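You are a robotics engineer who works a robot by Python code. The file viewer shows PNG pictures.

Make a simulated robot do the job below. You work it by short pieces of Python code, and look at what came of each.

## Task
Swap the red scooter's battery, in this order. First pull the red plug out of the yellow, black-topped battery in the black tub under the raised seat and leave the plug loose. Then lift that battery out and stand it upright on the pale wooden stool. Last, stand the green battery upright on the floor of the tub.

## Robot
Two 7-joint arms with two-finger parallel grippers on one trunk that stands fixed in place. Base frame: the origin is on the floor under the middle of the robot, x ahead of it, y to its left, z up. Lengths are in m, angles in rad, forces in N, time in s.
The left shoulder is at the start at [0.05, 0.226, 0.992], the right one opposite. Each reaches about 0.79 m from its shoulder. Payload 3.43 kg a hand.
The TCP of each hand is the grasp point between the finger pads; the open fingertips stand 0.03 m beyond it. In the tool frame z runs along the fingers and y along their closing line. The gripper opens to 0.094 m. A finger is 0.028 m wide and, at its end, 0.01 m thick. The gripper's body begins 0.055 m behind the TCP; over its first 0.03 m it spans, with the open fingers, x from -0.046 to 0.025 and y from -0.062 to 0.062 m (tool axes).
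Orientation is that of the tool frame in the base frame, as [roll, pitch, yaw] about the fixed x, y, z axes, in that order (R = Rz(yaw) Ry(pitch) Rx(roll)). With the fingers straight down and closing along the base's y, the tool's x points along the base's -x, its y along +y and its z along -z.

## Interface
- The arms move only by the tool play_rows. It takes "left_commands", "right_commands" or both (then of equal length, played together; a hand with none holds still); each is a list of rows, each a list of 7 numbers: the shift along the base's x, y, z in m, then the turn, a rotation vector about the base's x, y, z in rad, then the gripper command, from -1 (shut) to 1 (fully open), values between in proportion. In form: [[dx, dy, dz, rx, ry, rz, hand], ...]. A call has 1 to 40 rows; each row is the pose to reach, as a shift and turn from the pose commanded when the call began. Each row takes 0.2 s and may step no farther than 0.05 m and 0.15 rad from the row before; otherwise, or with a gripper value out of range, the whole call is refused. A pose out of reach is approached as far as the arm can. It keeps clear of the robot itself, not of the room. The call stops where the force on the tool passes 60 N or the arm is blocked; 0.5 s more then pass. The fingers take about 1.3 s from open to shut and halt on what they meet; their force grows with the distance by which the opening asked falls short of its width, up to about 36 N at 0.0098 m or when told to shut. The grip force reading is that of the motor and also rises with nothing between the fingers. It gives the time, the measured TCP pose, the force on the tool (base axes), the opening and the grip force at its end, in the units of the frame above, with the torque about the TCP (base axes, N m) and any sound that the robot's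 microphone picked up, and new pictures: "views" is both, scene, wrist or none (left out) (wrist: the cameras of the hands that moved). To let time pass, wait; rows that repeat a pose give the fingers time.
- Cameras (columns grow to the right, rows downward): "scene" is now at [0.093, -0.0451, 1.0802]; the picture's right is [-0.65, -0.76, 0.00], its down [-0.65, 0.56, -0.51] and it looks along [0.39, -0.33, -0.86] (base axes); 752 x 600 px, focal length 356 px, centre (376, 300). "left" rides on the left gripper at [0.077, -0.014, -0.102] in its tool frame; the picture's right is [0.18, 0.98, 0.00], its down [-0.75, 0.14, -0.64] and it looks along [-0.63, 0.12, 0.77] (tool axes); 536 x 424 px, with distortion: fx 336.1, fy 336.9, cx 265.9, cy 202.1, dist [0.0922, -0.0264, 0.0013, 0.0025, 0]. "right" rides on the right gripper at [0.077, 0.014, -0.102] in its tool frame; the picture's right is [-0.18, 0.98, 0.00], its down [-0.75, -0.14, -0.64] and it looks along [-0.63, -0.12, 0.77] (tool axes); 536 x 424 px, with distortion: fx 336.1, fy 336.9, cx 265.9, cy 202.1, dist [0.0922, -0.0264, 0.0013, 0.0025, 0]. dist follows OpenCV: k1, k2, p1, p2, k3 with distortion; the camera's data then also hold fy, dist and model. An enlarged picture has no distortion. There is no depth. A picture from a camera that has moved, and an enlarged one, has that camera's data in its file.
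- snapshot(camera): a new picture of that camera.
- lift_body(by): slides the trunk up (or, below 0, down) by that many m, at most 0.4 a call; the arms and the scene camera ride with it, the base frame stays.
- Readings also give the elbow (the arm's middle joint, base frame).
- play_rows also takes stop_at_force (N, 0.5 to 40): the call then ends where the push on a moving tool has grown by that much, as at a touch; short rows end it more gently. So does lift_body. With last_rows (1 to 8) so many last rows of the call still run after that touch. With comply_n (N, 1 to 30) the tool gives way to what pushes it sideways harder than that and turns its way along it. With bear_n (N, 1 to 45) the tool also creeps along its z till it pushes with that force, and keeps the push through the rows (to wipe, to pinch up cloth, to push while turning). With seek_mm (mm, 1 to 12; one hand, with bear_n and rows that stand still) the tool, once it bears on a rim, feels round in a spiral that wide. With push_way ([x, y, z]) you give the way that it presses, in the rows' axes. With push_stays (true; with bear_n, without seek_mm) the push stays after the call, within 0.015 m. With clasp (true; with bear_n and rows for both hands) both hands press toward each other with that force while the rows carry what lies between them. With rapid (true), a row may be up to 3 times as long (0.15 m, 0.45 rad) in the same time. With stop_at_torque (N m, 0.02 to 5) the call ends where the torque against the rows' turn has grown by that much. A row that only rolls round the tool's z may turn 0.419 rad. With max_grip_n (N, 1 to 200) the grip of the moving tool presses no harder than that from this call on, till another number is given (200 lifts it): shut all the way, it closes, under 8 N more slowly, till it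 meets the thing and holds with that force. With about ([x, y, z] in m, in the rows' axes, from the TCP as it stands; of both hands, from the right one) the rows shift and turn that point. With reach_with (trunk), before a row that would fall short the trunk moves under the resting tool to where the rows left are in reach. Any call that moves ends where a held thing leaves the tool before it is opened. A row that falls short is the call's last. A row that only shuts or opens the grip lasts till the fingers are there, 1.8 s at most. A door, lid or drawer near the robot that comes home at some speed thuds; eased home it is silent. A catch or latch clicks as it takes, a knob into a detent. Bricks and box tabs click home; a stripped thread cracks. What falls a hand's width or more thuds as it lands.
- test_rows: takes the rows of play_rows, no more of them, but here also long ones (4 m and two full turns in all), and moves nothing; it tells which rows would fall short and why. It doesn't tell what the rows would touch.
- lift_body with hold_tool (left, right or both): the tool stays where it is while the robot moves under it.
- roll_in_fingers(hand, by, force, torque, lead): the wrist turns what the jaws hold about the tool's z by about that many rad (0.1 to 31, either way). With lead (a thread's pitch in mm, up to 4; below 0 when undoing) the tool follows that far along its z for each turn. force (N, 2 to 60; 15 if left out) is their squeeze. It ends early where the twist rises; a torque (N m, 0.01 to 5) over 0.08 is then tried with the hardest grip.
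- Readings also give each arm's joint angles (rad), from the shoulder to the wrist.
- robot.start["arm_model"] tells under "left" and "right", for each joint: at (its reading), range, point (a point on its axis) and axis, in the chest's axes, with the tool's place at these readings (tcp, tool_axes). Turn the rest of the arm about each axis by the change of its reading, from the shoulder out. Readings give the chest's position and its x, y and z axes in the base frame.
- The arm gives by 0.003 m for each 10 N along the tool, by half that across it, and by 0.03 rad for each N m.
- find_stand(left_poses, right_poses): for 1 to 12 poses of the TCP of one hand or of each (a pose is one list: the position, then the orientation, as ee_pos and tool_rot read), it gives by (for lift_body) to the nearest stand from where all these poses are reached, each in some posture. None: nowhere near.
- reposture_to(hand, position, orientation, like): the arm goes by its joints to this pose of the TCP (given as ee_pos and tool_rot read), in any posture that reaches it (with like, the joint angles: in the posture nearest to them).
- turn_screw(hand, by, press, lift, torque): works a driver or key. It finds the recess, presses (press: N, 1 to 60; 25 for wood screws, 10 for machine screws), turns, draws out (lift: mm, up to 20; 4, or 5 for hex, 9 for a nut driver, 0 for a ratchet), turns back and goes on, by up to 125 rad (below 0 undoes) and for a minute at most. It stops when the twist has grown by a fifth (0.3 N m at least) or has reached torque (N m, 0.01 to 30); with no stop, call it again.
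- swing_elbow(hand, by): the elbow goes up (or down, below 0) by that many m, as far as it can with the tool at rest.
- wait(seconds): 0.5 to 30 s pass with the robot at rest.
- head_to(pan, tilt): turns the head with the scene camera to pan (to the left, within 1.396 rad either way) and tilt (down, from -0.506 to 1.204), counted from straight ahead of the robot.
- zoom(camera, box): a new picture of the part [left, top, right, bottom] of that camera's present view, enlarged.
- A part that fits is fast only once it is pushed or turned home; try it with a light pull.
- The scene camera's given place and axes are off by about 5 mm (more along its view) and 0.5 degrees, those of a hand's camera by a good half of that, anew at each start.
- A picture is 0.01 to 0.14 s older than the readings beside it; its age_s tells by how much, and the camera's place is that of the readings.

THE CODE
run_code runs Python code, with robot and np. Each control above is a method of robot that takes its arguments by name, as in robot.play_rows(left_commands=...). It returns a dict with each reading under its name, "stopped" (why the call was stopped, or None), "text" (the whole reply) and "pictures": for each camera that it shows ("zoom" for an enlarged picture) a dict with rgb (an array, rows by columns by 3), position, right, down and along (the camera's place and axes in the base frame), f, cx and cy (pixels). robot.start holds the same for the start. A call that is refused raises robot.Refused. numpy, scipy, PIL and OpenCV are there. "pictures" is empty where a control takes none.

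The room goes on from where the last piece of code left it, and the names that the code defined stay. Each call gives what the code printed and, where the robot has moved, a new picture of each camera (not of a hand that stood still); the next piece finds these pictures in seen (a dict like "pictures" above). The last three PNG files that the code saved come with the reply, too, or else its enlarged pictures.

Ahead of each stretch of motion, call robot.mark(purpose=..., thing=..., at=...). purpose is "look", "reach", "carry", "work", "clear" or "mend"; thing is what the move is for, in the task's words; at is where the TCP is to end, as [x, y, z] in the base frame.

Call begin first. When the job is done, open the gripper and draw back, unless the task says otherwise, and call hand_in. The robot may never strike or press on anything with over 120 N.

Request:
begin()

```text
The code runs in /workdir/runs/start0.
clock: 0.0
left_ee_pos: [0.4057, -0.0565, 0.7621]
left_tool_rot: [3.14, 0.0, 3.141]
left_contact_force: [0.0, 0.6, 0.2]
left_wrist_torque: [0.01, 0.02, 0.0]
left_opening: 0.0939
left_grasp_force: 0.2
left_joint angles: [1.002, -0.035, -1.045, 1.545, 0.918, -2.011, 1.271]
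left_elbow: [0.3109, 0.1997, 0.8375]
right_ee_pos: [0.0567, -0.5799, 0.7501]
right_tool_rot: [3.141, 0.0, 3.141]
right_contact_force: [0.5, 1.3, 0.0]
right_wrist_torque: [0.01, 0.02, 0.01]
right_opening: 0.0938
right_grasp_force: 0.0
right_joint angles: [1.471, 0.569, 1.744, 1.993, 1.696, 1.497, 0.567]
right_elbow: [0.2943, -0.4072, 0.9662]
trunk travel left (down, up): [-0.02, 0.247]
chest position: [0.0005, -0.0006, 0.9921]
chest axes: [[1.0, -0.0002, 0.0], [0.0002, 1.0, 0.0], [0.0, 0.0, 1.0]]
head pan, tilt: [-0.705, 1.03]
at 0 s; pictures: scene, right, left
```

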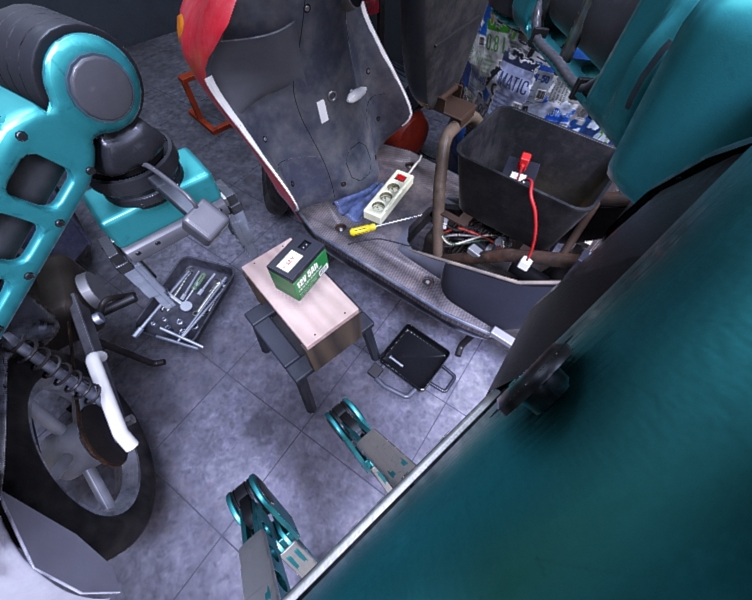

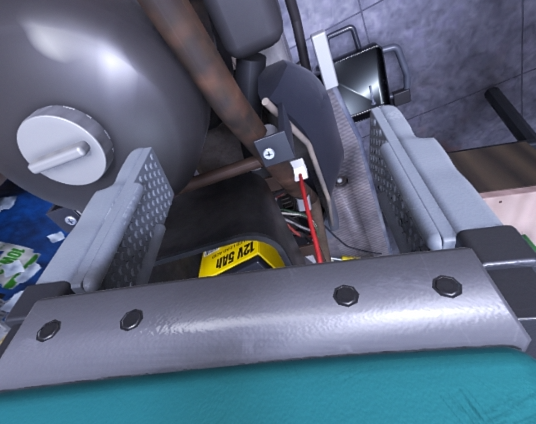

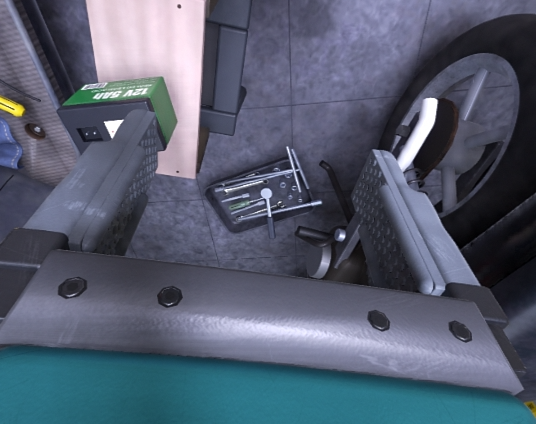

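```python
import json
print(robot.start.keys())
for k,v in robot.start['pictures'].items():
    print(k,{a:b for a,b in v.items() if a!='rgb'})
print(robot.start['arm_model'])
z1=robot.zoom(camera='scene',box=[440,90,640,290])
z2=robot.zoom(camera='scene',box=[220,210,400,390])
z3=robot.zoom(camera='scene',box=[485,135,565,215])
for z in (z1,z2,z3): print({a:b for a,b in z['pictures']['zoom'].items() if a!='rgb'}, z['pictures']['zoom']['rgb'].shape)
```

```text
dict_keys(['stopped', 'text', 'clock', 'left_ee_pos', 'left_tool_rot', 'left_contact_force', 'left_wrist_torque', 'left_opening', 'left_grasp_force', 'left_joint angles', 'left_elbow', 'right_ee_pos', 'right_tool_rot', 'right_contact_force', 'right_wrist_torque', 'right_opening', 'right_grasp_force', 'right_joint angles', 'right_elbow', 'trunk travel left (down, up)', 'chest position', 'chest axes', 'head pan, tilt', 'pictures', 'arm_model'])
scene {'position': array([ 0.093 , -0.0451,  1.0802]), 'right': array([-0.6486, -0.7611,  0.    ]), 'down': array([-0.6524,  0.556 , -0.5149]), 'along': array([ 0.3919, -0.334 , -0.8572]), 'f': 355.5, 'cx': 376.0, 'cy': 300.0, 'age_s': 0.029}
right {'position': array([-0.0219, -0.5641,  0.852 ]), 'right': array([ 1.838e-01,  9.830e-01, -5.000e-04]), 'down': array([ 0.7533, -0.1405,  0.6425]), 'along': array([ 0.6314, -0.1185, -0.7663]), 'f': 336.1, 'cx': 265.9, 'cy': 202.1, 'fy': 336.9, 'dist': array([ 0.0922, -0.0264,  0.0013,  0.0025,  0.    ]), 'model': 'radial', 'age_s': 0.046}
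left {'position': array([ 0.3272, -0.0706,  0.8639]), 'right': array([-1.844e-01,  9.829e-01, -1.000e-04]), 'down': array([0.7533, 0.1414, 0.6423]), 'along': array([ 0.6312,  0.1184, -0.7664]), 'f': 336.1, 'cx': 265.9, 'cy': 202.1, 'fy': 336.9, 'dist': array([ 0.0922, -0.0264,  0.0013,  0.0025,  0.    ]), 'model': 'radial', 'age_s': 0.032}
{'left': {'at': [1.00164, -0.03438, -1.04458, 1.54549, 0.91822, -2.0101, 1.2713], 'range': [[-1.15192, 2.96706], [-0.40143, 2.56563], [-2.56563, 2.56563], [0.03491, 2.51327], [-2.86234, 2.86234], [-2.00713, 2.00713], [-3.00197, 3.00197]], 'point': [[0.05, 0.1612, 0.0], [0.05, 0.2256, 0.0], [0.1267, 0.2225, -0.0491], [0.3107, 0.1979, -0.1549], [0.3525, 0.1163, -0.1258], [0.4058, -0.0566, -0.0408], [0.4058, -0.0566, -0.0958]], 'axis': [[0.0, -1.0, 0.0], [0.539, 0.0, 0.8423], [-0.8418, 0.0343, 0.5386], [-0.4806, -0.5019, -0.7191], [-0.2669, 0.8648, -0.4252], [-0.9555, -0.2949, 0.0], [0.0, 0.0, 1.0]], 'slides': [False, False, False, False, False, False, False], 'tcp': [0.4058, -0.0566, -0.2308], 'tool_axes': [[-1.0, 0.0001, 0.0], [0.0001, 1.0, 0.0], [0.0, 0.0, -1.0]]}, 'right': {'at': [1.47114, 0.56898, 1.74376, 1.99317, 1.69646, 1.49697, 0.56758], 'range': [[-1.15192, 2.96706], [-0.40143, 2.56563], [-2.56563, 2.56563], [0.03491, 2.51327], [-2.86234, 2.86234], [-2.00713, 2.00713], [-3.00197, 3.00197]], 'point': [[0.05, -0.1612, 0.0], [0.05, -0.2256, 0.0], [0.1264, -0.2747, -0.0076], [0.2938, -0.4059, -0.0278], [0.2255, -0.473, -0.0373], [0.0574, -0.5801, -0.052], [0.0574, -0.5801, -0.107]], 'axis': [[0.0, -1.0, 0.0], [-0.0995, 0.0, -0.995], [0.8383, -0.5388, -0.0839], [-0.0058, 0.145, -0.9894], [-0.8409, -0.5361, -0.0737], [0.5376, -0.8432, 0.0], [-0.0001, 0.0, -1.0]], 'slides': [False, False, False, False, False, False, False], 'tcp': [0.0573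, -0.5801, -0.242], 'tool_axes': [[-1.0, 0.0, 0.0001], [0.0, 1.0, 0.0], [-0.0001, 0.0, -1.0]]}}
{'position': array([ 0.093 , -0.0451,  1.0802]), 'right': array([-0.6486, -0.7611,  0.    ]), 'down': array([-0.6524,  0.556 , -0.5149]), 'along': array([ 0.3919, -0.334 , -0.8572]), 'f': 1066.5, 'cx': -116.0, 'cy': 630.0, 'age_s': 0.029} (600, 752, 3)
{'position': array([ 0.093 , -0.0451,  1.0802]), 'right': array([-0.6486, -0.7611,  0.    ]), 'down': array([-0.6524,  0.556 , -0.5149]), 'along': array([ 0.3919, -0.334 , -0.8572]), 'f': 1185.0, 'cx': 596.0, 'cy': 300.0, 'age_s': 0.029} (600, 752, 3)
{'position': array([ 0.093 , -0.0451,  1.0802]), 'right': array([-0.6486, -0.7611,  0.    ]), 'down': array([-0.6524,  0.556 , -0.5149]), 'along': array([ 0.3919, -0.334 , -0.8572]), 'f': 2666.4, 'cx': -741.5, 'cy': 1237.5, 'age_s': 0.029} (600, 752, 3)
at 0 s; pictures: 002_zoom.png, 003_zoom.png, 004_zoom.png
```

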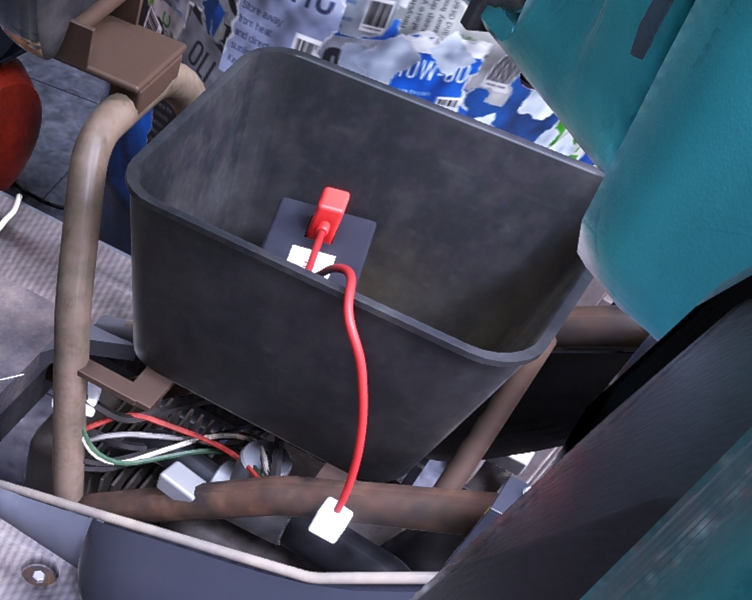

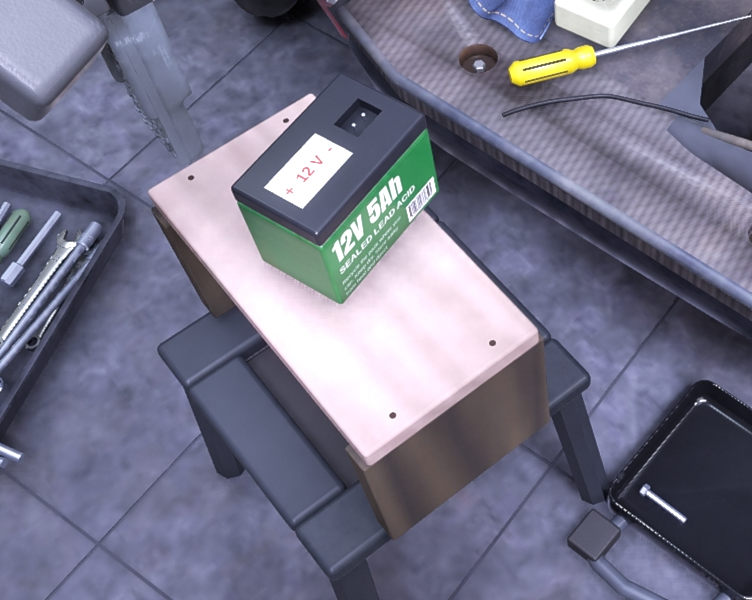

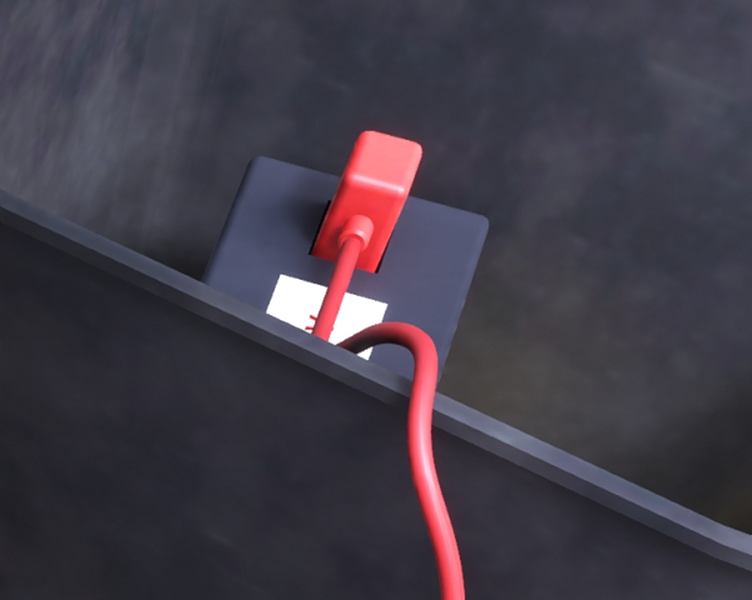

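```python
import cv2
from PIL import Image, ImageDraw
from scipy.spatial.transform import Rotation as Rot
np.set_printoptions(precision=4,suppress=True)
def ray(p,u,v):
    if 'dist' in p and p.get('dist') is not None:
        K=np.array([[p['f'],0,p['cx']],[0,p.get('fy',p['f']),p['cy']],[0,0,1.]])
        x,y=cv2.undistortPoints(np.array([[[u,v]]],float),K,np.array(p['dist'],float))[0,0]
    else:
        x=(u-p['cx'])/p['f'];y=(v-p['cy'])/p.get('fy',p['f'])
    d=np.array(p['along'])+x*np.array(p['right'])+y*np.array(p['down'])
    return np.array(p['position']),d/np.linalg.norm(d)
def proj(p,X):
    d=np.array(X)-p['position']
    c=np.array([d@p['right'],d@p['down'],d@p['along']])
    x,y=c[0]/c[2],c[1]/c[2]
    if 'dist' in p and p.get('dist') is not None:
        k1,k2,p1,p2,k3=p['dist'];r2=x*x+y*y
        f=1+k1*r2+k2*r2**2+k3*r2**3
        x,y=x*f+2*p1*x*y+p2*(r2+2*x*x),y*f+p1*(r2+2*y*y)+2*p2*x*y
    return np.array([p['cx']+p['f']*x,p['cy']+p.get('fy',p['f'])*y])
def atz(p,u,v,z):
    o,d=ray(p,u,v);return o+d*(z-o[2])/d[2]
def tri(*obs):
    A=np.zeros((3,3));b=np.zeros(3);rs=[]
    for p,u,v in obs:
        o,d=ray(p,u,v);M=np.eye(3)-np.outer(d,d);A+=M;b+=M@o;rs.append((o,M))
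    X=np.linalg.solve(A,b)
    return X,[round(float(np.linalg.norm(M@(X-o))),4) for o,M in rs]
def zoom(c,box):
    return robot.zoom(camera=c,box=box)['pictures']['zoom']
S0=robot.start['pictures']['scene'];R0=robot.start['pictures']['right'];L0=robot.start['pictures']['left']
Z1,Z2,Z3=[z['pictures']['zoom'] for z in (z1,z2,z3)]
ZL=zoom('left',[40,0,260,200])
ZR=zoom('right',[170,130,350,290])
ZS=zoom('scene',[340,0,640,240])
```

```text
at 0 s; pictures: 005_zoom.png, 006_zoom.png, 007_zoom.png
```

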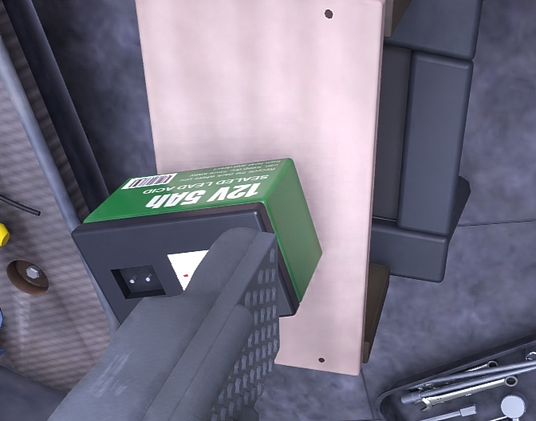

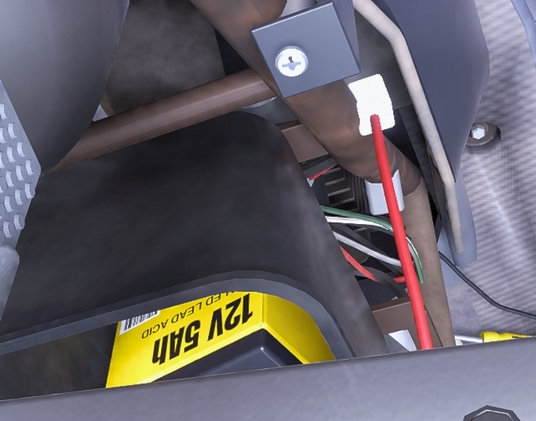

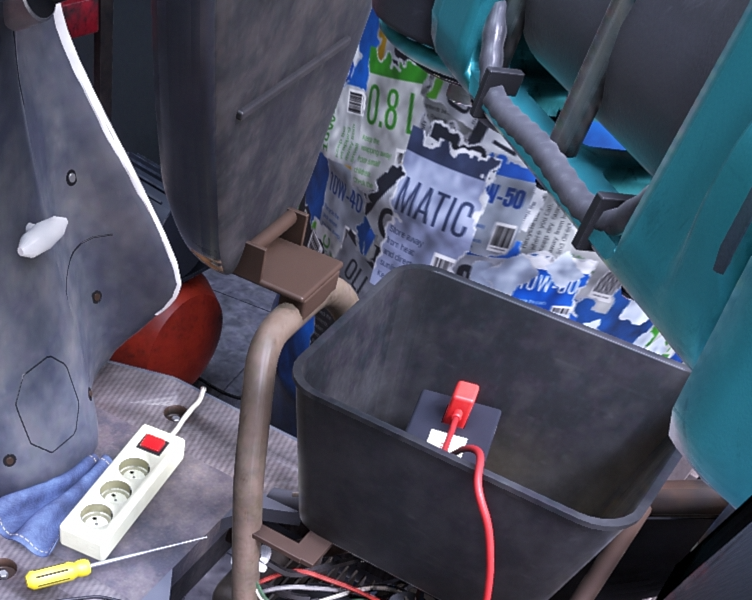

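```python
print('D',tri((Z2,320,239),(ZL,262,204)))
print('C',tri((Z2,427,117),(ZL,72,232)))
print('A',tri((Z2,232,187),(ZL,297,314)))
print("D'",tri((Z2,342,303),(ZL,291,158)))
print("A'",tri((Z2,263,260),(ZL,322,253)))
print('screw1',tri((Z2,392,415),(ZL,328,14)))
print('screw2',tri((Z2,191,178),(ZL,321,360)))
print('corner',tri((Z2,149,191),(ZL,359,375)))
print('pin',tri((Z2,354,124),(ZL,149,279)),tri((Z2,364,114),(ZL,132,281)))
print('lead root',tri((Z1,339,508),(ZR,376,120)))
print('bolt',tri((Z1,39,575),(ZR,479,132)))
```

```text
D (array([ 0.5237, -0.1824,  0.4588]), [0.0014, 0.0014])
C (array([ 0.5663, -0.2969,  0.4509]), [0.0002, 0.0002])
A (array([ 0.5932, -0.1616,  0.461 ]), [0.0009, 0.0009])
D' (array([ 0.5268, -0.1837,  0.3763]), [0.0003, 0.0003])
A' (array([ 0.5936, -0.1618,  0.3751]), [0.0001, 0.0001])
screw1 (array([ 0.437 , -0.1618,  0.3714]), [0.0003, 0.0003])
screw2 (array([ 0.6876, -0.1599,  0.378 ]), [0.0003, 0.0003])
corner (array([ 0.6988, -0.13  ,  0.3758]), [0.0004, 0.0004])
pin (array([ 0.5854, -0.2517,  0.4603]), [0.0009, 0.0009]) (array([ 0.589 , -0.2622,  0.4597]), [0.0006, 0.0006])
lead root (array([ 0.23  , -0.5666,  0.5039]), [0.0, 0.0])
bolt (array([ 0.4054, -0.4914,  0.297 ]), [0.0001, 0.0001])
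at 0 s; pictures: none, as the robot has not moved
```

```python
for n,(u,v) in dict(A=(232,187),B=(341,74),C=(427,117),D=(320,239)).items(): print(n,atz(Z2,u,v,0.460))
for n,(u,v) in dict(D=(262,204),C=(72,232),A=(297,314)).items(): print('L',n,atz(ZL,u,v,0.460))
for n,(u,v) in dict(D=(342,303),A=(263,260),C=(438,191)).items(): print('bot',n,atz(Z2,u,v,0.375))
for u,v in [(149,191),(312,94),(540,334),(366,457),(286,120),(492,343),(191,178),(392,415)]: print('stool',atz(Z2,u,v,0.375))
for z in (0.52,0.56,0.6,0.64):
    print('z',z)
    print(' rim',[atz(Z1,u,v,z)[:2] for u,v in [(128,185),(265,48),(600,172),(520,362),(585,275),(350,292)]])
    print(' rimR',[atz(ZR,u,v,z)[:2] for u,v in [(0,345),(130,305),(250,280),(310,295),(345,350)]])
    print(' bat',[atz(Z3,u,v,z)[:2] for u,v in [(255,155),(490,218),(205,280),(440,375)]], 'plug',atz(Z3,382,160,z)[:2])
    print(' batR',[atz(ZR,u,v,z)[:2] for u,v in [(263,327),(265,345)]])
```

```text
A [ 0.5944 -0.1627  0.46  ]
B [ 0.629  -0.2708  0.46  ]
C [ 0.5597 -0.2934  0.46  ]
D [ 0.5235 -0.1835  0.46  ]
L D [ 0.5225 -0.1806  0.46  ]
L C [ 0.5609 -0.2917  0.46  ]
L A [ 0.5934 -0.1609  0.46  ]
bot D [ 0.5278 -0.1843  0.375 ]
bot A [ 0.5936 -0.1617  0.375 ]
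bot C [ 0.5618 -0.2921  0.375 ]
stool [ 0.6996 -0.1305  0.375 ]
stool [ 0.7    -0.2731  0.375 ]
stool [ 0.4196 -0.2732  0.375 ]
stool [ 0.4217 -0.1309  0.375 ]
stool [ 0.6911 -0.2437  0.375 ]
stool [ 0.4353 -0.244   0.375 ]
stool [ 0.6899 -0.1601  0.375 ]
stool [ 0.4352 -0.1609  0.375 ]
z 0.52
 rim [array([ 0.5428, -0.6906]), array([ 0.5949, -0.9291]), array([ 0.3014, -0.9996]), array([ 0.2231, -0.7591]), array([ 0.2423, -0.8777]), array([ 0.3475, -0.7254])]
 rimR [array([ 0.3351, -0.7953]), array([ 0.3166, -0.7128]), array([ 0.3096, -0.6445]), array([ 0.3268, -0.6151]), array([ 0.3754, -0.603 ])]
 bat [array([ 0.4511, -0.7747]), array([ 0.383, -0.807]), array([ 0.4229, -0.7149]), array([ 0.3489, -0.7354])] plug [ 0.4229 -0.804 ]
 batR [array([ 0.3475, -0.6452]), array([ 0.3627, -0.6471])]
z 0.56
 rim [array([ 0.5107, -0.6445]), array([ 0.559, -0.866]), array([ 0.2865, -0.9314]), array([ 0.2138, -0.7081]), array([ 0.2316, -0.8183]), array([ 0.3293, -0.6768])]
 rimR [array([ 0.2921, -0.7674]), array([ 0.2758, -0.6949]), array([ 0.2696, -0.6348]), array([ 0.2848, -0.609 ]), array([ 0.3275, -0.5983])]
 bat [array([ 0.4256, -0.7226]), array([ 0.3623, -0.7526]), array([ 0.3994, -0.6671]), array([ 0.3307, -0.6862])] plug [ 0.3993 -0.7498]
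 batR [array([ 0.303 , -0.6354]), array([ 0.3164, -0.6371])]
z 0.6
 rim [array([ 0.4785, -0.5984]), array([ 0.5232, -0.8029]), array([ 0.2716, -0.8633]), array([ 0.2045, -0.6571]), array([ 0.221 , -0.7588]), array([ 0.3111, -0.6282])]
 rimR [array([ 0.2491, -0.7396]), array([ 0.235, -0.677]), array([ 0.2297, -0.6251]), array([ 0.2428, -0.6028]), array([ 0.2796, -0.5936])]
 bat [array([ 0.4   , -0.6705]), array([ 0.3416, -0.6982]), array([ 0.3758, -0.6192]), array([ 0.3124, -0.6369])] plug [ 0.3758 -0.6956]
 batR [array([ 0.2585, -0.6256]), array([ 0.27  , -0.6271])]
z 0.64
 rim [array([ 0.4464, -0.5523]), array([ 0.4874, -0.7398]), array([ 0.2568, -0.7951]), array([ 0.1952, -0.6061]), array([ 0.2103, -0.6994]), array([ 0.293 , -0.5797])]
 rimR [array([ 0.206 , -0.7117]), array([ 0.1942, -0.6591]), array([ 0.1898, -0.6155]), array([ 0.2007, -0.5967]), array([ 0.2318, -0.5889])]
 bat [array([ 0.3744, -0.6184]), array([ 0.3208, -0.6438]), array([ 0.3522, -0.5714]), array([ 0.2941, -0.5876])] plug [ 0.3522 -0.6414]
 batR [array([ 0.214 , -0.6159]), array([ 0.2237, -0.6171])]
at 0 s; pictures: none, as the robot has not moved
```

```python
ZG=zoom('scene',[60,110,290,330])
robot.mark(purpose='look',thing='black tub under the raised seat',at=[0.0567,-0.5799,0.7501])
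r=robot.head_to(pan=-0.80,tilt=0.72)
print(r['text'])
S1=r['pictures']['scene']
print({a:b for a,b in S1.items() if a!='rgb'})
c=proj(S1,[0.37,-0.69,0.58]);print(c)
Z4=zoom('scene',[int(c[0]-100),int(c[1]-80),int(c[0]+100),int(c[1]+80)])
Z5=zoom('scene',[int(c[0]-45),int(c[1]-36),int(c[0]+45),int(c[1]+36)])
```

```text
clock: 1.2
left_ee_pos: [0.4057, -0.0564, 0.762]
left_tool_rot: [3.14, 0.0, 3.141]
left_contact_force: [-0.4, -0.8, 0.4]
left_wrist_torque: [0.01, -0.01, 0.0]
left_opening: 0.0939
left_grasp_force: 0.0
left_joint angles: [1.002, -0.035, -1.045, 1.545, 0.918, -2.011, 1.271]
left_elbow: [0.3109, 0.1997, 0.8375]
right_ee_pos: [0.0568, -0.5798, 0.7501]
right_tool_rot: [3.141, 0.0, 3.141]
right_contact_force: [0.4, 0.7, -0.5]
right_wrist_torque: [0.02, 0.01, -0.01]
right_opening: 0.0938
right_grasp_force: 0.2
right_joint angles: [1.471, 0.569, 1.744, 1.993, 1.696, 1.497, 0.567]
right_elbow: [0.2943, -0.4072, 0.9662]
trunk travel left (down, up): [-0.02, 0.247]
chest position: [0.0005, -0.0006, 0.9921]
chest axes: [[1.0, 0.0, 0.0], [0.0, 1.0, 0.0], [0.0, 0.0, 1.0]]
head pan, tilt: [-0.799, 0.719]
{'position': array([ 0.1006, -0.0622,  1.1046]), 'right': array([-0.7166, -0.6975,  0.    ]), 'down': array([-0.4599,  0.4725, -0.7519]), 'along': array([ 0.5244, -0.5388, -0.6593]), 'f': 355.5, 'cx': 376.0, 'cy': 300.0, 'age_s': 0.034}
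[481.4519 288.7648]
at 1 s; pictures: scene, 008_zoom.png, 010_zoom.png, 011_zoom.png
```

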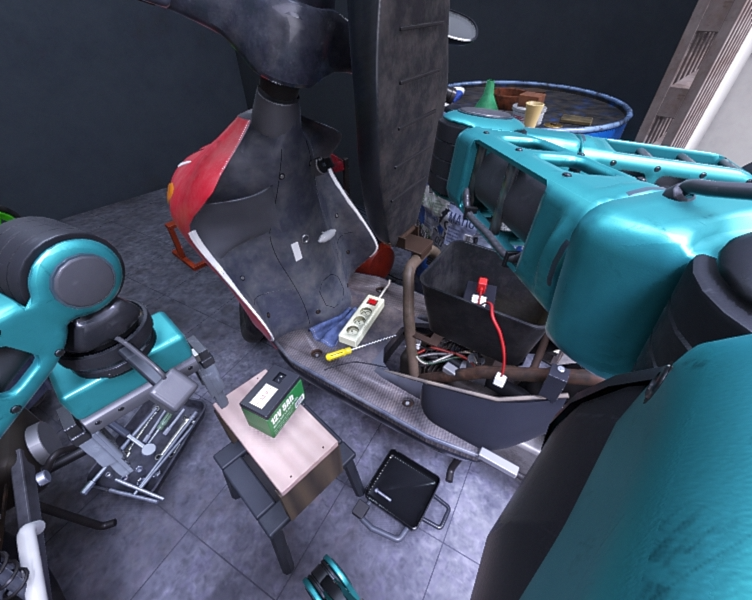

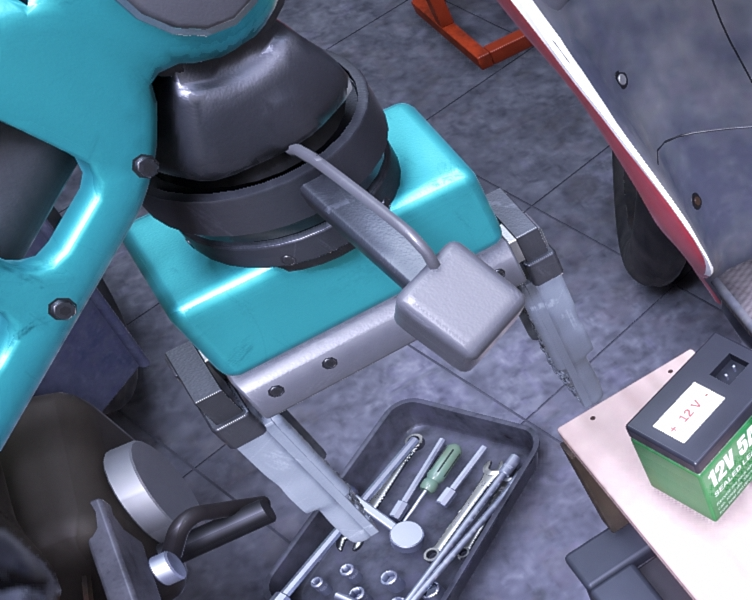

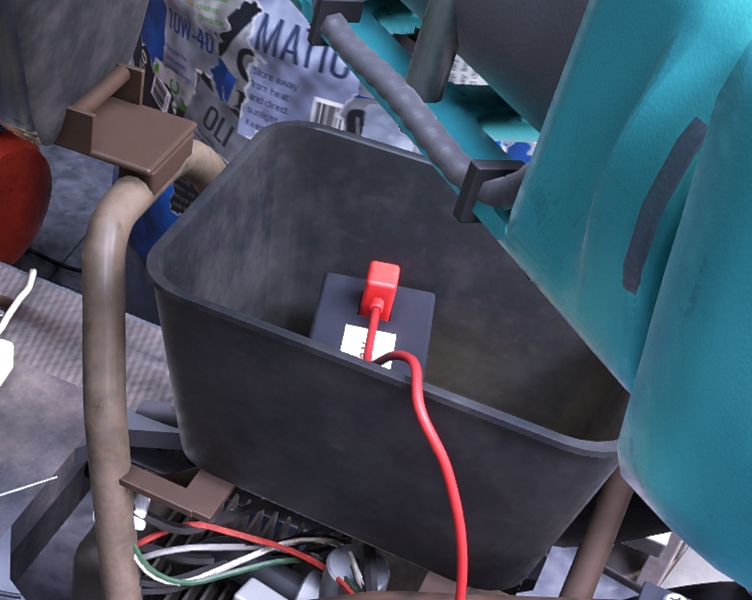

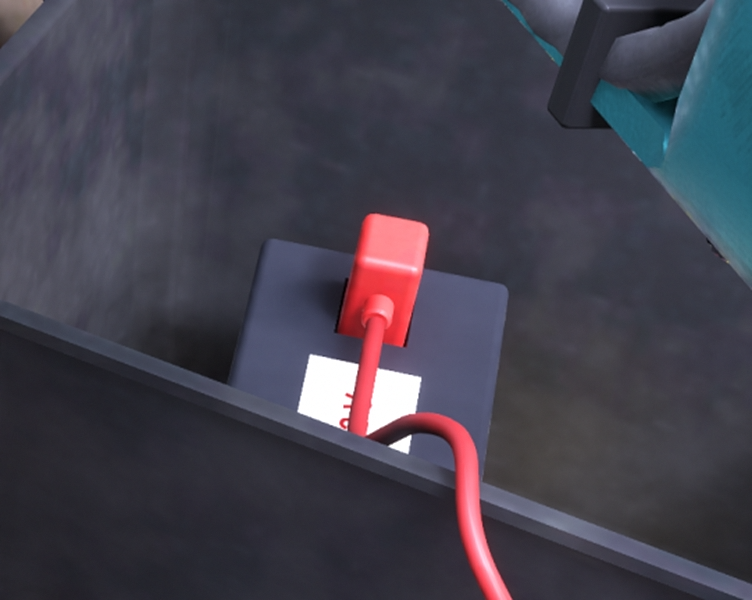

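```python
print('plug top',tri((Z3,382,160),(Z5,394,241)))
print('corner',tri((Z3,255,155),(Z5,265,238)),tri((Z3,490,218),(Z5,509,286)))
print('socket',tri((Z3,309,254),(Z5,334,332)),tri((Z3,378,273),(Z5,406,347)))
for z in (0.555,0.56,0.565):
    P=[atz(Z5,u,v,z) for u,v in [(265,238),(509,286),(228,380),(484,480),(334,332),(406,347),(346,278),(310,354),(421,377)]]
    print(z,np.array(P)[:,:2].tolist(), np.linalg.norm(P[0]-P[1]),np.linalg.norm(P[7]-P[8]),np.linalg.norm(P[4]-P[5]))
P=[atz(Z2,u,v,0.46) for u,v in [(334,124),(358,98),(382,110),(358,137),(315,133),(352,153),(302,208),(264,187)]]
print(np.array(P), np.linalg.norm(P[4]-P[5]),np.linalg.norm(P[0]-P[3]),np.linalg.norm(P[0]-P[1]))
for z in (0.585,0.59,0.595,0.6):
    P=np.array([atz(Z5,u,v,z) for u,v in [(364,212),(430,224),(422,272),(354,259)]]);print(z,P.mean(0),np.linalg.norm(P[0]-P[1]),np.linalg.norm(P[1]-P[2]))
# hand geometry
def atx(p,u,v,x):
    o,d=ray(p,u,v);return o+d*(x-o[0])/d[0]
T=np.array([0.4057,-0.0565,0.7621])
for n,(u,v,tx) in dict(tealL=(228,372,0.025),tealR=(497,235,0.025),tealLtop=(180,312,0.025),tealRtop=(470,175,0.025),carL=(168,365,0.0),carL2=(228,447,0.014),carR=(563,270,0.014),carR2=(535,220,0.014),tipL=(372,538,0.012),tipR=(600,400,0.012),fingL=(240,450,0.014),tealback=(402,105,-0.046),tealback2=(124,240,-0.046)).items():
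    X=atx(ZG,u,v,T[0]-tx)-T;print(n,np.array([-X[0],X[1],-X[2]]))
AM=robot.start['arm_model']
def fk(q,side='right',zc=0.9921):
    m=AM[side];Rm=np.eye(3);t=np.zeros(3);pts=[];axs=[]
    for i in range(7):
        p=np.array(m['point'][i]);a=np.array(m['axis'][i]);a=a/np.linalg.norm(a)
        pts.append(Rm@p+t);axs.append(Rm@a)
        Ri=Rot.from_rotvec(a*(q[i]-m['at'][i])).as_matrix()
        t=Rm@(p-Ri@p)+t;Rm=Rm@Ri
    c=np.array([0.0,0.0,zc])
    return Rm@np.array(m['tcp'])+t+c,Rm@np.array(m['tool_axes']).T,np.array(pts)+c,np.array(axs)
print(fk(r['right_joint angles']))
```

```text
plug top (array([ 0.3559, -0.6528,  0.632 ]), [0.0012, 0.0012])
corner (array([ 0.3919, -0.6554,  0.6118]), [0.0006, 0.0006]) (array([ 0.3347, -0.6829,  0.6116]), [0.001, 0.001])
socket (array([ 0.3573, -0.6347,  0.6114]), [0.0006, 0.0006]) (array([ 0.3403, -0.6412,  0.6125]), [0.0007, 0.0007])
0.555 [[0.424882772535918, -0.7241095249527859], [0.36066193109494116, -0.7547288575956211], [0.39601921383329186, -0.6613033650789052], [0.3223562538816914, -0.6747738490254301], [0.3860551199498149, -0.7005870270671304], [0.3675708508078023, -0.7092133714863201], [0.3970747715798394, -0.724515644164176], [0.38562229391365543, -0.6873102944366052], [0.35749178967407236, -0.7006206476651693]] 0.07114674979842496 0.031120584375013725 0.020398088727938364
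0.56 [[0.4219326017522942, -0.7180877861886593], [0.35829601105222886, -0.748428558672808], [0.39333163001020877, -0.6558530069540971], [0.32033882071318986, -0.669200942829784], [0.3834581847246529, -0.6947792848267089], [0.3651420766920107, -0.7033271508578056], [0.3943775847932688, -0.7184902107201787], [0.38302929633438276, -0.681623337609489], [0.3551547100736896, -0.6948125995605008]] 0.07049949042980747 0.030837464065925253 0.02021251659613408
0.565 [[0.4189824309686706, -0.712066047424533], [0.35593009100951645, -0.7421282597499951], [0.3906440461871258, -0.6504026488292891], [0.31832138754468836, -0.6636280366341379], [0.38086124949949085, -0.6889715425862876], [0.36271330257621925, -0.6974409302292911], [0.3916803980066982, -0.7124647772761816], [0.3804362987551101, -0.6759363807823731], [0.35281763047330683, -0.6890045514558324]] 0.06985223106119022 0.030554343756836737 0.02002694446432965
[[ 0.5952 -0.2423  0.46  ]
 [ 0.6035 -0.2675  0.46  ]
 [ 0.5843 -0.2738  0.46  ]
 [ 0.5756 -0.2483  0.46  ]
 [ 0.597  -0.2284  0.46  ]
 [ 0.5671 -0.2376  0.46  ]
 [ 0.551  -0.188   0.46  ]
 [ 0.581  -0.1785  0.46  ]] 0.03135211496223244 0.020489340485670846 0.026495734768556743
0.585 [ 0.3804 -0.7118  0.585 ] 0.018475846045152417 0.02306877977057542
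0.59 [ 0.3777 -0.7055  0.59  ] 0.018298056918466938 0.022846793822051875
0.595 [ 0.375  -0.6993  0.595 ] 0.01812026779178151 0.022624807873528236
0.6 [ 0.3723 -0.693   0.6   ] 0.017942478665095983 0.022402821925004594
tealL [ 0.025   0.0501 -0.0835]
tealR [ 0.025  -0.042  -0.0839]
tealLtop [ 0.025   0.0483 -0.1089]
tealRtop [ 0.025  -0.0427 -0.1085]
carL [ 0.      0.0651 -0.0757]
carL2 [ 0.014   0.068  -0.0478]
carR [ 0.014  -0.0605 -0.0474]
carR2 [ 0.014  -0.0585 -0.0734]
tipL [0.012  0.0559 0.0307]
tipR [ 0.012  -0.0529  0.029 ]
fingL [ 0.014   0.0661 -0.0442]
tealback [-0.046  -0.0453 -0.0936]
tealback2 [-0.046   0.0547 -0.0897]
(array([ 0.0573, -0.58  ,  0.75  ]), array([[-1.    , -0.0007, -0.0003],
       [-0.0007,  1.    ,  0.0006],
       [ 0.0003,  0.0006, -1.    ]]), array([[ 0.05  , -0.1612,  0.9921],
       [ 0.05  , -0.2256,  0.9921],
       [ 0.1264, -0.2747,  0.9845],
       [ 0.2938, -0.4059,  0.9643],
       [ 0.2255, -0.473 ,  0.9547],
       [ 0.0574, -0.5801,  0.94  ],
       [ 0.0574, -0.5801,  0.885 ]]), array([[ 0.    , -1.    ,  0.    ],
       [-0.0996,  0.    , -0.995 ],
       [ 0.8382, -0.5388, -0.084 ],
       [-0.0058,  0.1452, -0.9894],
       [-0.8409, -0.5362, -0.0738],
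       [ 0.5377, -0.8431, -0.0006],
       [-0.0003,  0.0006, -1.    ]]))
at 1 s; pictures: none, as the robot has not moved
```

```python
from scipy.spatial.transform import Slerp
def toolR(az,lean=0,roll=0):
    # az: azimuth (deg) of tool x (camera side); lean: fingertips toward tool x; roll: fingertips toward -tool y
    a=np.radians(az);x=np.array([np.cos(a),np.sin(a),0]);z=np.array([0,0,-1.]);y=np.cross(z,x)
    B=np.c_[x,y,z]
    return B@Rot.from_euler('x',roll,degrees=True).as_matrix()@Rot.from_euler('y',lean,degrees=True).as_matrix()
def rpy(R): return Rot.from_matrix(R).as_euler('xyz').tolist()
def measR(r): return Rot.from_euler('xyz',r['right_tool_rot']).as_matrix()
cmd={'p':np.array(r['right_ee_pos']),'R':measR(r),'g':1.0}
def row(p,R,g): return [*(np.array(p)-cmd['p']).tolist(),*Rot.from_matrix(R@cmd['R'].T).as_rotvec().tolist(),float(g)]
def wd(p,R,zc=0.992): return np.linalg.norm(np.array(p)-0.19*R[:,2]-np.array([0.05,-0.226,zc]))
print(toolR(-72,15,5))
poses=[([0.2,-0.62,0.75],toolR(-122,6)),([0.36,-0.68,0.70],toolR(-65,12)),([0.375,-0.70,0.597],toolR(-65,12)),([0.366,-0.68,0.55],toolR(-65,12)),([0.366,-0.68,0.73],toolR(-65,12)),([0.42,-0.45,0.72],toolR(-70,12)),([0.465,-0.21,0.56],toolR(-75,12)),([0.465,-0.21,0.45],toolR(-75,12)),([0.465,-0.21,0.53],toolR(-75,12)),([0.565,-0.22,0.53],toolR(-72,14,6)),([0.572,-0.225,0.458],toolR(-72,14,6))]
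print([round(wd(p,R),3) for p,R in poses])
t=robot.test_rows(right_commands=[row(p,R,1) for p,R in poses]);print(t['text'])
for ro in (0,3,6,9,12):
    p,R=[0.572,-0.225,0.458],toolR(-72,14,ro)
    try: print(ro,wd(p,R,0.972),robot.find_stand(right_poses=[p+rpy(R)])['text'])
    except Exception as e: print(ro,e)
```

```text
[[ 0.277  -0.9474  0.16  ]
 [-0.9256 -0.3078 -0.2201]
 [ 0.2578 -0.0872 -0.9623]]
[np.float64(0.413), np.float64(0.522), np.float64(0.575), np.float64(0.575), np.float64(0.52), np.float64(0.412), np.float64(0.477), np.float64(0.542), np.float64(0.493), np.float64(0.559), np.float64(0.603)]
right hand would fall short: row 7, 8, 9, 10, 11 (row 7: joint 2, 3 at its end (1 is at the shoulder); short by 0.113 m and 0.035 rad; no clear posture reaches the last pose from here; with reach_with the robot looks for a place from which the rows are in reach)
0 0.6070595336093406 by: None
3 0.599328841296575 by: None
6 0.5919576516052637 by: None
9 0.5849801277425302 by: None
12 0.5784299737353529 by: None
at 1 s; pictures: scene
```

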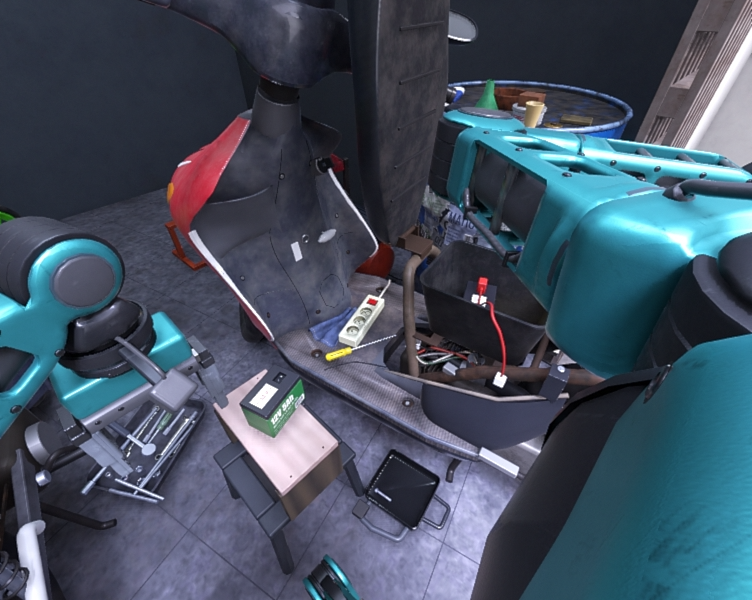

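```python
from scipy.optimize import least_squares
rng=np.random.default_rng(0)
def ik(p,R,q0,side='right',zc=0.9921,w=1e-3):
    lim=np.array(AM[side]['range']);q0=np.clip(q0,lim[:,0]+1e-3,lim[:,1]-1e-3)
    def f(q):
        P,Q,_,_=fk(q,side,zc)
        return np.r_[P-p,0.3*Rot.from_matrix(Q@R.T).as_rotvec(),w*(q-q0)]
    s=least_squares(f,q0,bounds=(lim[:,0],lim[:,1]))
    return s.x,np.linalg.norm(s.fun[:6])
q=np.array(r['right_joint angles'])
for p,R in poses:
    q,e=ik(np.array(p),R,q);print(np.round(q,2),round(e,4),fk(q)[2][3])
lim=np.array(AM['right']['range'])
for p,R in (poses[7],poses[10]):
    print(p)
    for i in range(14):
        q,e=ik(np.array(p),R,rng.uniform(lim[:,0],lim[:,1]),zc=0.972)
        if e<0.002: print(np.round(q,2),round(e,4),fk(q,zc=0.972)[2][3])
for p,R in poses[5:]:
    print(p,robot.find_stand(right_poses=[list(p)+rpy(R)])['text'])
```

```text
[1.43 0.3  1.66 1.75 1.71 1.44 0.07] 0.0 [ 0.3311 -0.3344  0.9491]
[ 1.32  0.37  1.68  1.16  1.87  1.27 -0.43] 0.0 [ 0.3174 -0.3527  0.921 ]
[ 1.09  0.53  1.79  0.7   1.92  1.08 -0.2 ] 0.0 [ 0.2708 -0.3971  0.8714]
[ 1.    0.49  1.85  0.71  1.96  1.   -0.22] 0.0 [ 0.2657 -0.3845  0.8473]
[ 1.36  0.36  1.61  1.17  1.85  1.33 -0.42] 0.0 [ 0.3211 -0.3514  0.9336]
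[ 1.37 -0.39  1.62  1.76  1.81  1.28 -0.17] 0.0 [ 0.333  -0.1289  0.9347]
[ 1.54 -0.4   2.57  1.24  0.9   0.55  0.88] 0.0448 [ 0.3332 -0.1169  0.9659]
[ 1.26 -0.4   2.55  1.02  0.69  0.38  1.19] 0.0 [ 0.3154 -0.1171  0.8896]
[ 1.46 -0.4   2.57  1.18  0.86  0.5   0.95] 0.0343 [ 0.3303 -0.1169  0.9439]
[ 1.36 -0.38  2.41  0.87  0.79  0.55  1.12] 0.0 [ 0.3279 -0.1258  0.9178]
[ 0.99 -0.12  2.23  0.14  0.62  0.75  1.48] 0.0039 [ 0.2969 -0.2061  0.815 ]
[0.465, -0.21, 0.45]
[ 1.33  0.21 -2.57  1.11 -1.53  0.68  2.39] 0.0001 [ 0.337  -0.2772  0.8845]
[ 0.46  0.26 -0.69  1.11 -2.86  1.41  1.81] 0.0 [ 0.1963 -0.2904  0.7129]
[ 0.5   0.3  -0.79  1.11  0.36 -1.39 -1.27] 0.0 [ 0.2042 -0.3016  0.7207]
[0.572, -0.225, 0.458]
[ 1.02 -0.28  1.79  0.45  1.23  0.74  1.24] 0.0001 [ 0.3019 -0.1607  0.8138]
[ 0.78  0.04 -0.49  0.45  0.14 -1.06 -1.57] 0.0001 [ 0.277  -0.2281  0.769 ]
[ 1.16  0.05 -2.57  0.44 -1.1   0.72  1.8 ] 0.0 [ 0.322  -0.2313  0.8352]
[ 0.83 -0.23  0.84  0.45  2.11  0.94  1.26] 0.0001 [ 0.28   -0.1707  0.7802]
[ 1.11 -0.24  2.25  0.44  0.73  0.66  1.32] 0.0 [ 0.3128 -0.1694  0.8287]
[ 0.76 -0.02 -0.22  0.45 -0.1  -1.06 -1.65] 0.0 [ 0.2739 -0.2159  0.7659]
[ 0.8   0.07 -0.66  0.45 -2.86  1.06  1.61] 0.0 [ 0.2798 -0.2344  0.7724]
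[ 0.8   0.07 -0.66  0.45 -2.86  1.06  1.61] 0.0 [ 0.2798 -0.2344  0.7724]
[0.42, -0.45, 0.72] by: 0.0
[0.465, -0.21, 0.56] by: 0.0
[0.465, -0.21, 0.45] by: 0.0
[0.465, -0.21, 0.53] by: 0.0
[0.565, -0.22, 0.53] by: 0.0
[0.572, -0.225, 0.458] by: None
at 1 s; pictures: scene
```

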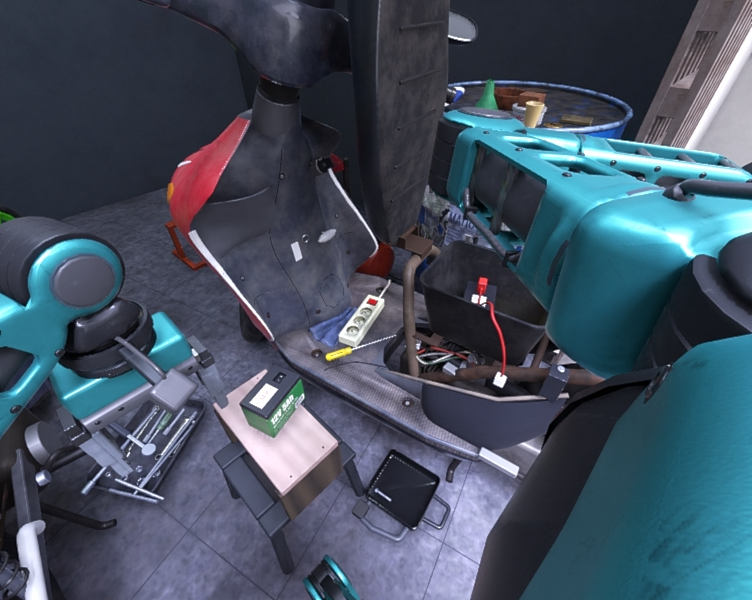

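```python
for le in (0,10,20):
  for ro in (6,12,18,24,30):
    p,R=[0.572,-0.225,0.458],toolR(-72,le,ro)
    print(le,ro,round(wd(p,R,0.992),3),round(wd(p,R,0.972),3),robot.find_stand(right_poses=[p+rpy(R)])['text'])
for ro in (0,3,6,9,12):
    ps=poses[:4]+[([0.5,-0.5,0.52],toolR(-70,12,4)),([0.565,-0.25,0.48],toolR(-72,14,6)),([0.572,-0.225,0.458],toolR(-72,14,ro))]
    print(ro,robot.test_rows(right_commands=[row(p,R,1) for p,R in ps])['text'])
```

```text
0 6 0.61 0.599 by: None
0 12 0.597 0.585 by: None
0 18 0.585 0.573 by: None
0 24 0.576 0.564 by: None
0 30 0.569 0.556 by: None
10 6 0.604 0.593 by: None
10 12 0.591 0.579 by: None
10 18 0.579 0.567 by: None
10 24 0.57 0.558 by: None
10 30 0.563 0.55 by: 0.0
20 6 0.604 0.592 by: None
20 12 0.591 0.579 by: None
20 18 0.58 0.568 by: None
20 24 0.571 0.559 by: None
20 30 0.565 0.552 by: 0.0
0 right hand would fall short: row 7 (row 7: the arm is stretched; short by 0.019 m and 0.052 rad; no clear posture reaches the last pose from here; with reach_with the robot looks for a place from which the rows are in reach)
3 right hand would fall short: row 7 (row 7: the arm is stretched; short by 0.015 m and 0.017 rad; no clear posture reaches the last pose from here; with reach_with the robot looks for a place from which the rows are in reach)
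6 right hand would fall short: row 7 (row 7: the arm is stretched; short by 0.007 m and 0.0 rad; no clear posture reaches the last pose from here; with reach_with the robot looks for a place from which the rows are in reach)
9 every row is in reach
12 every row is in reach
at 1 s; pictures: scene
```

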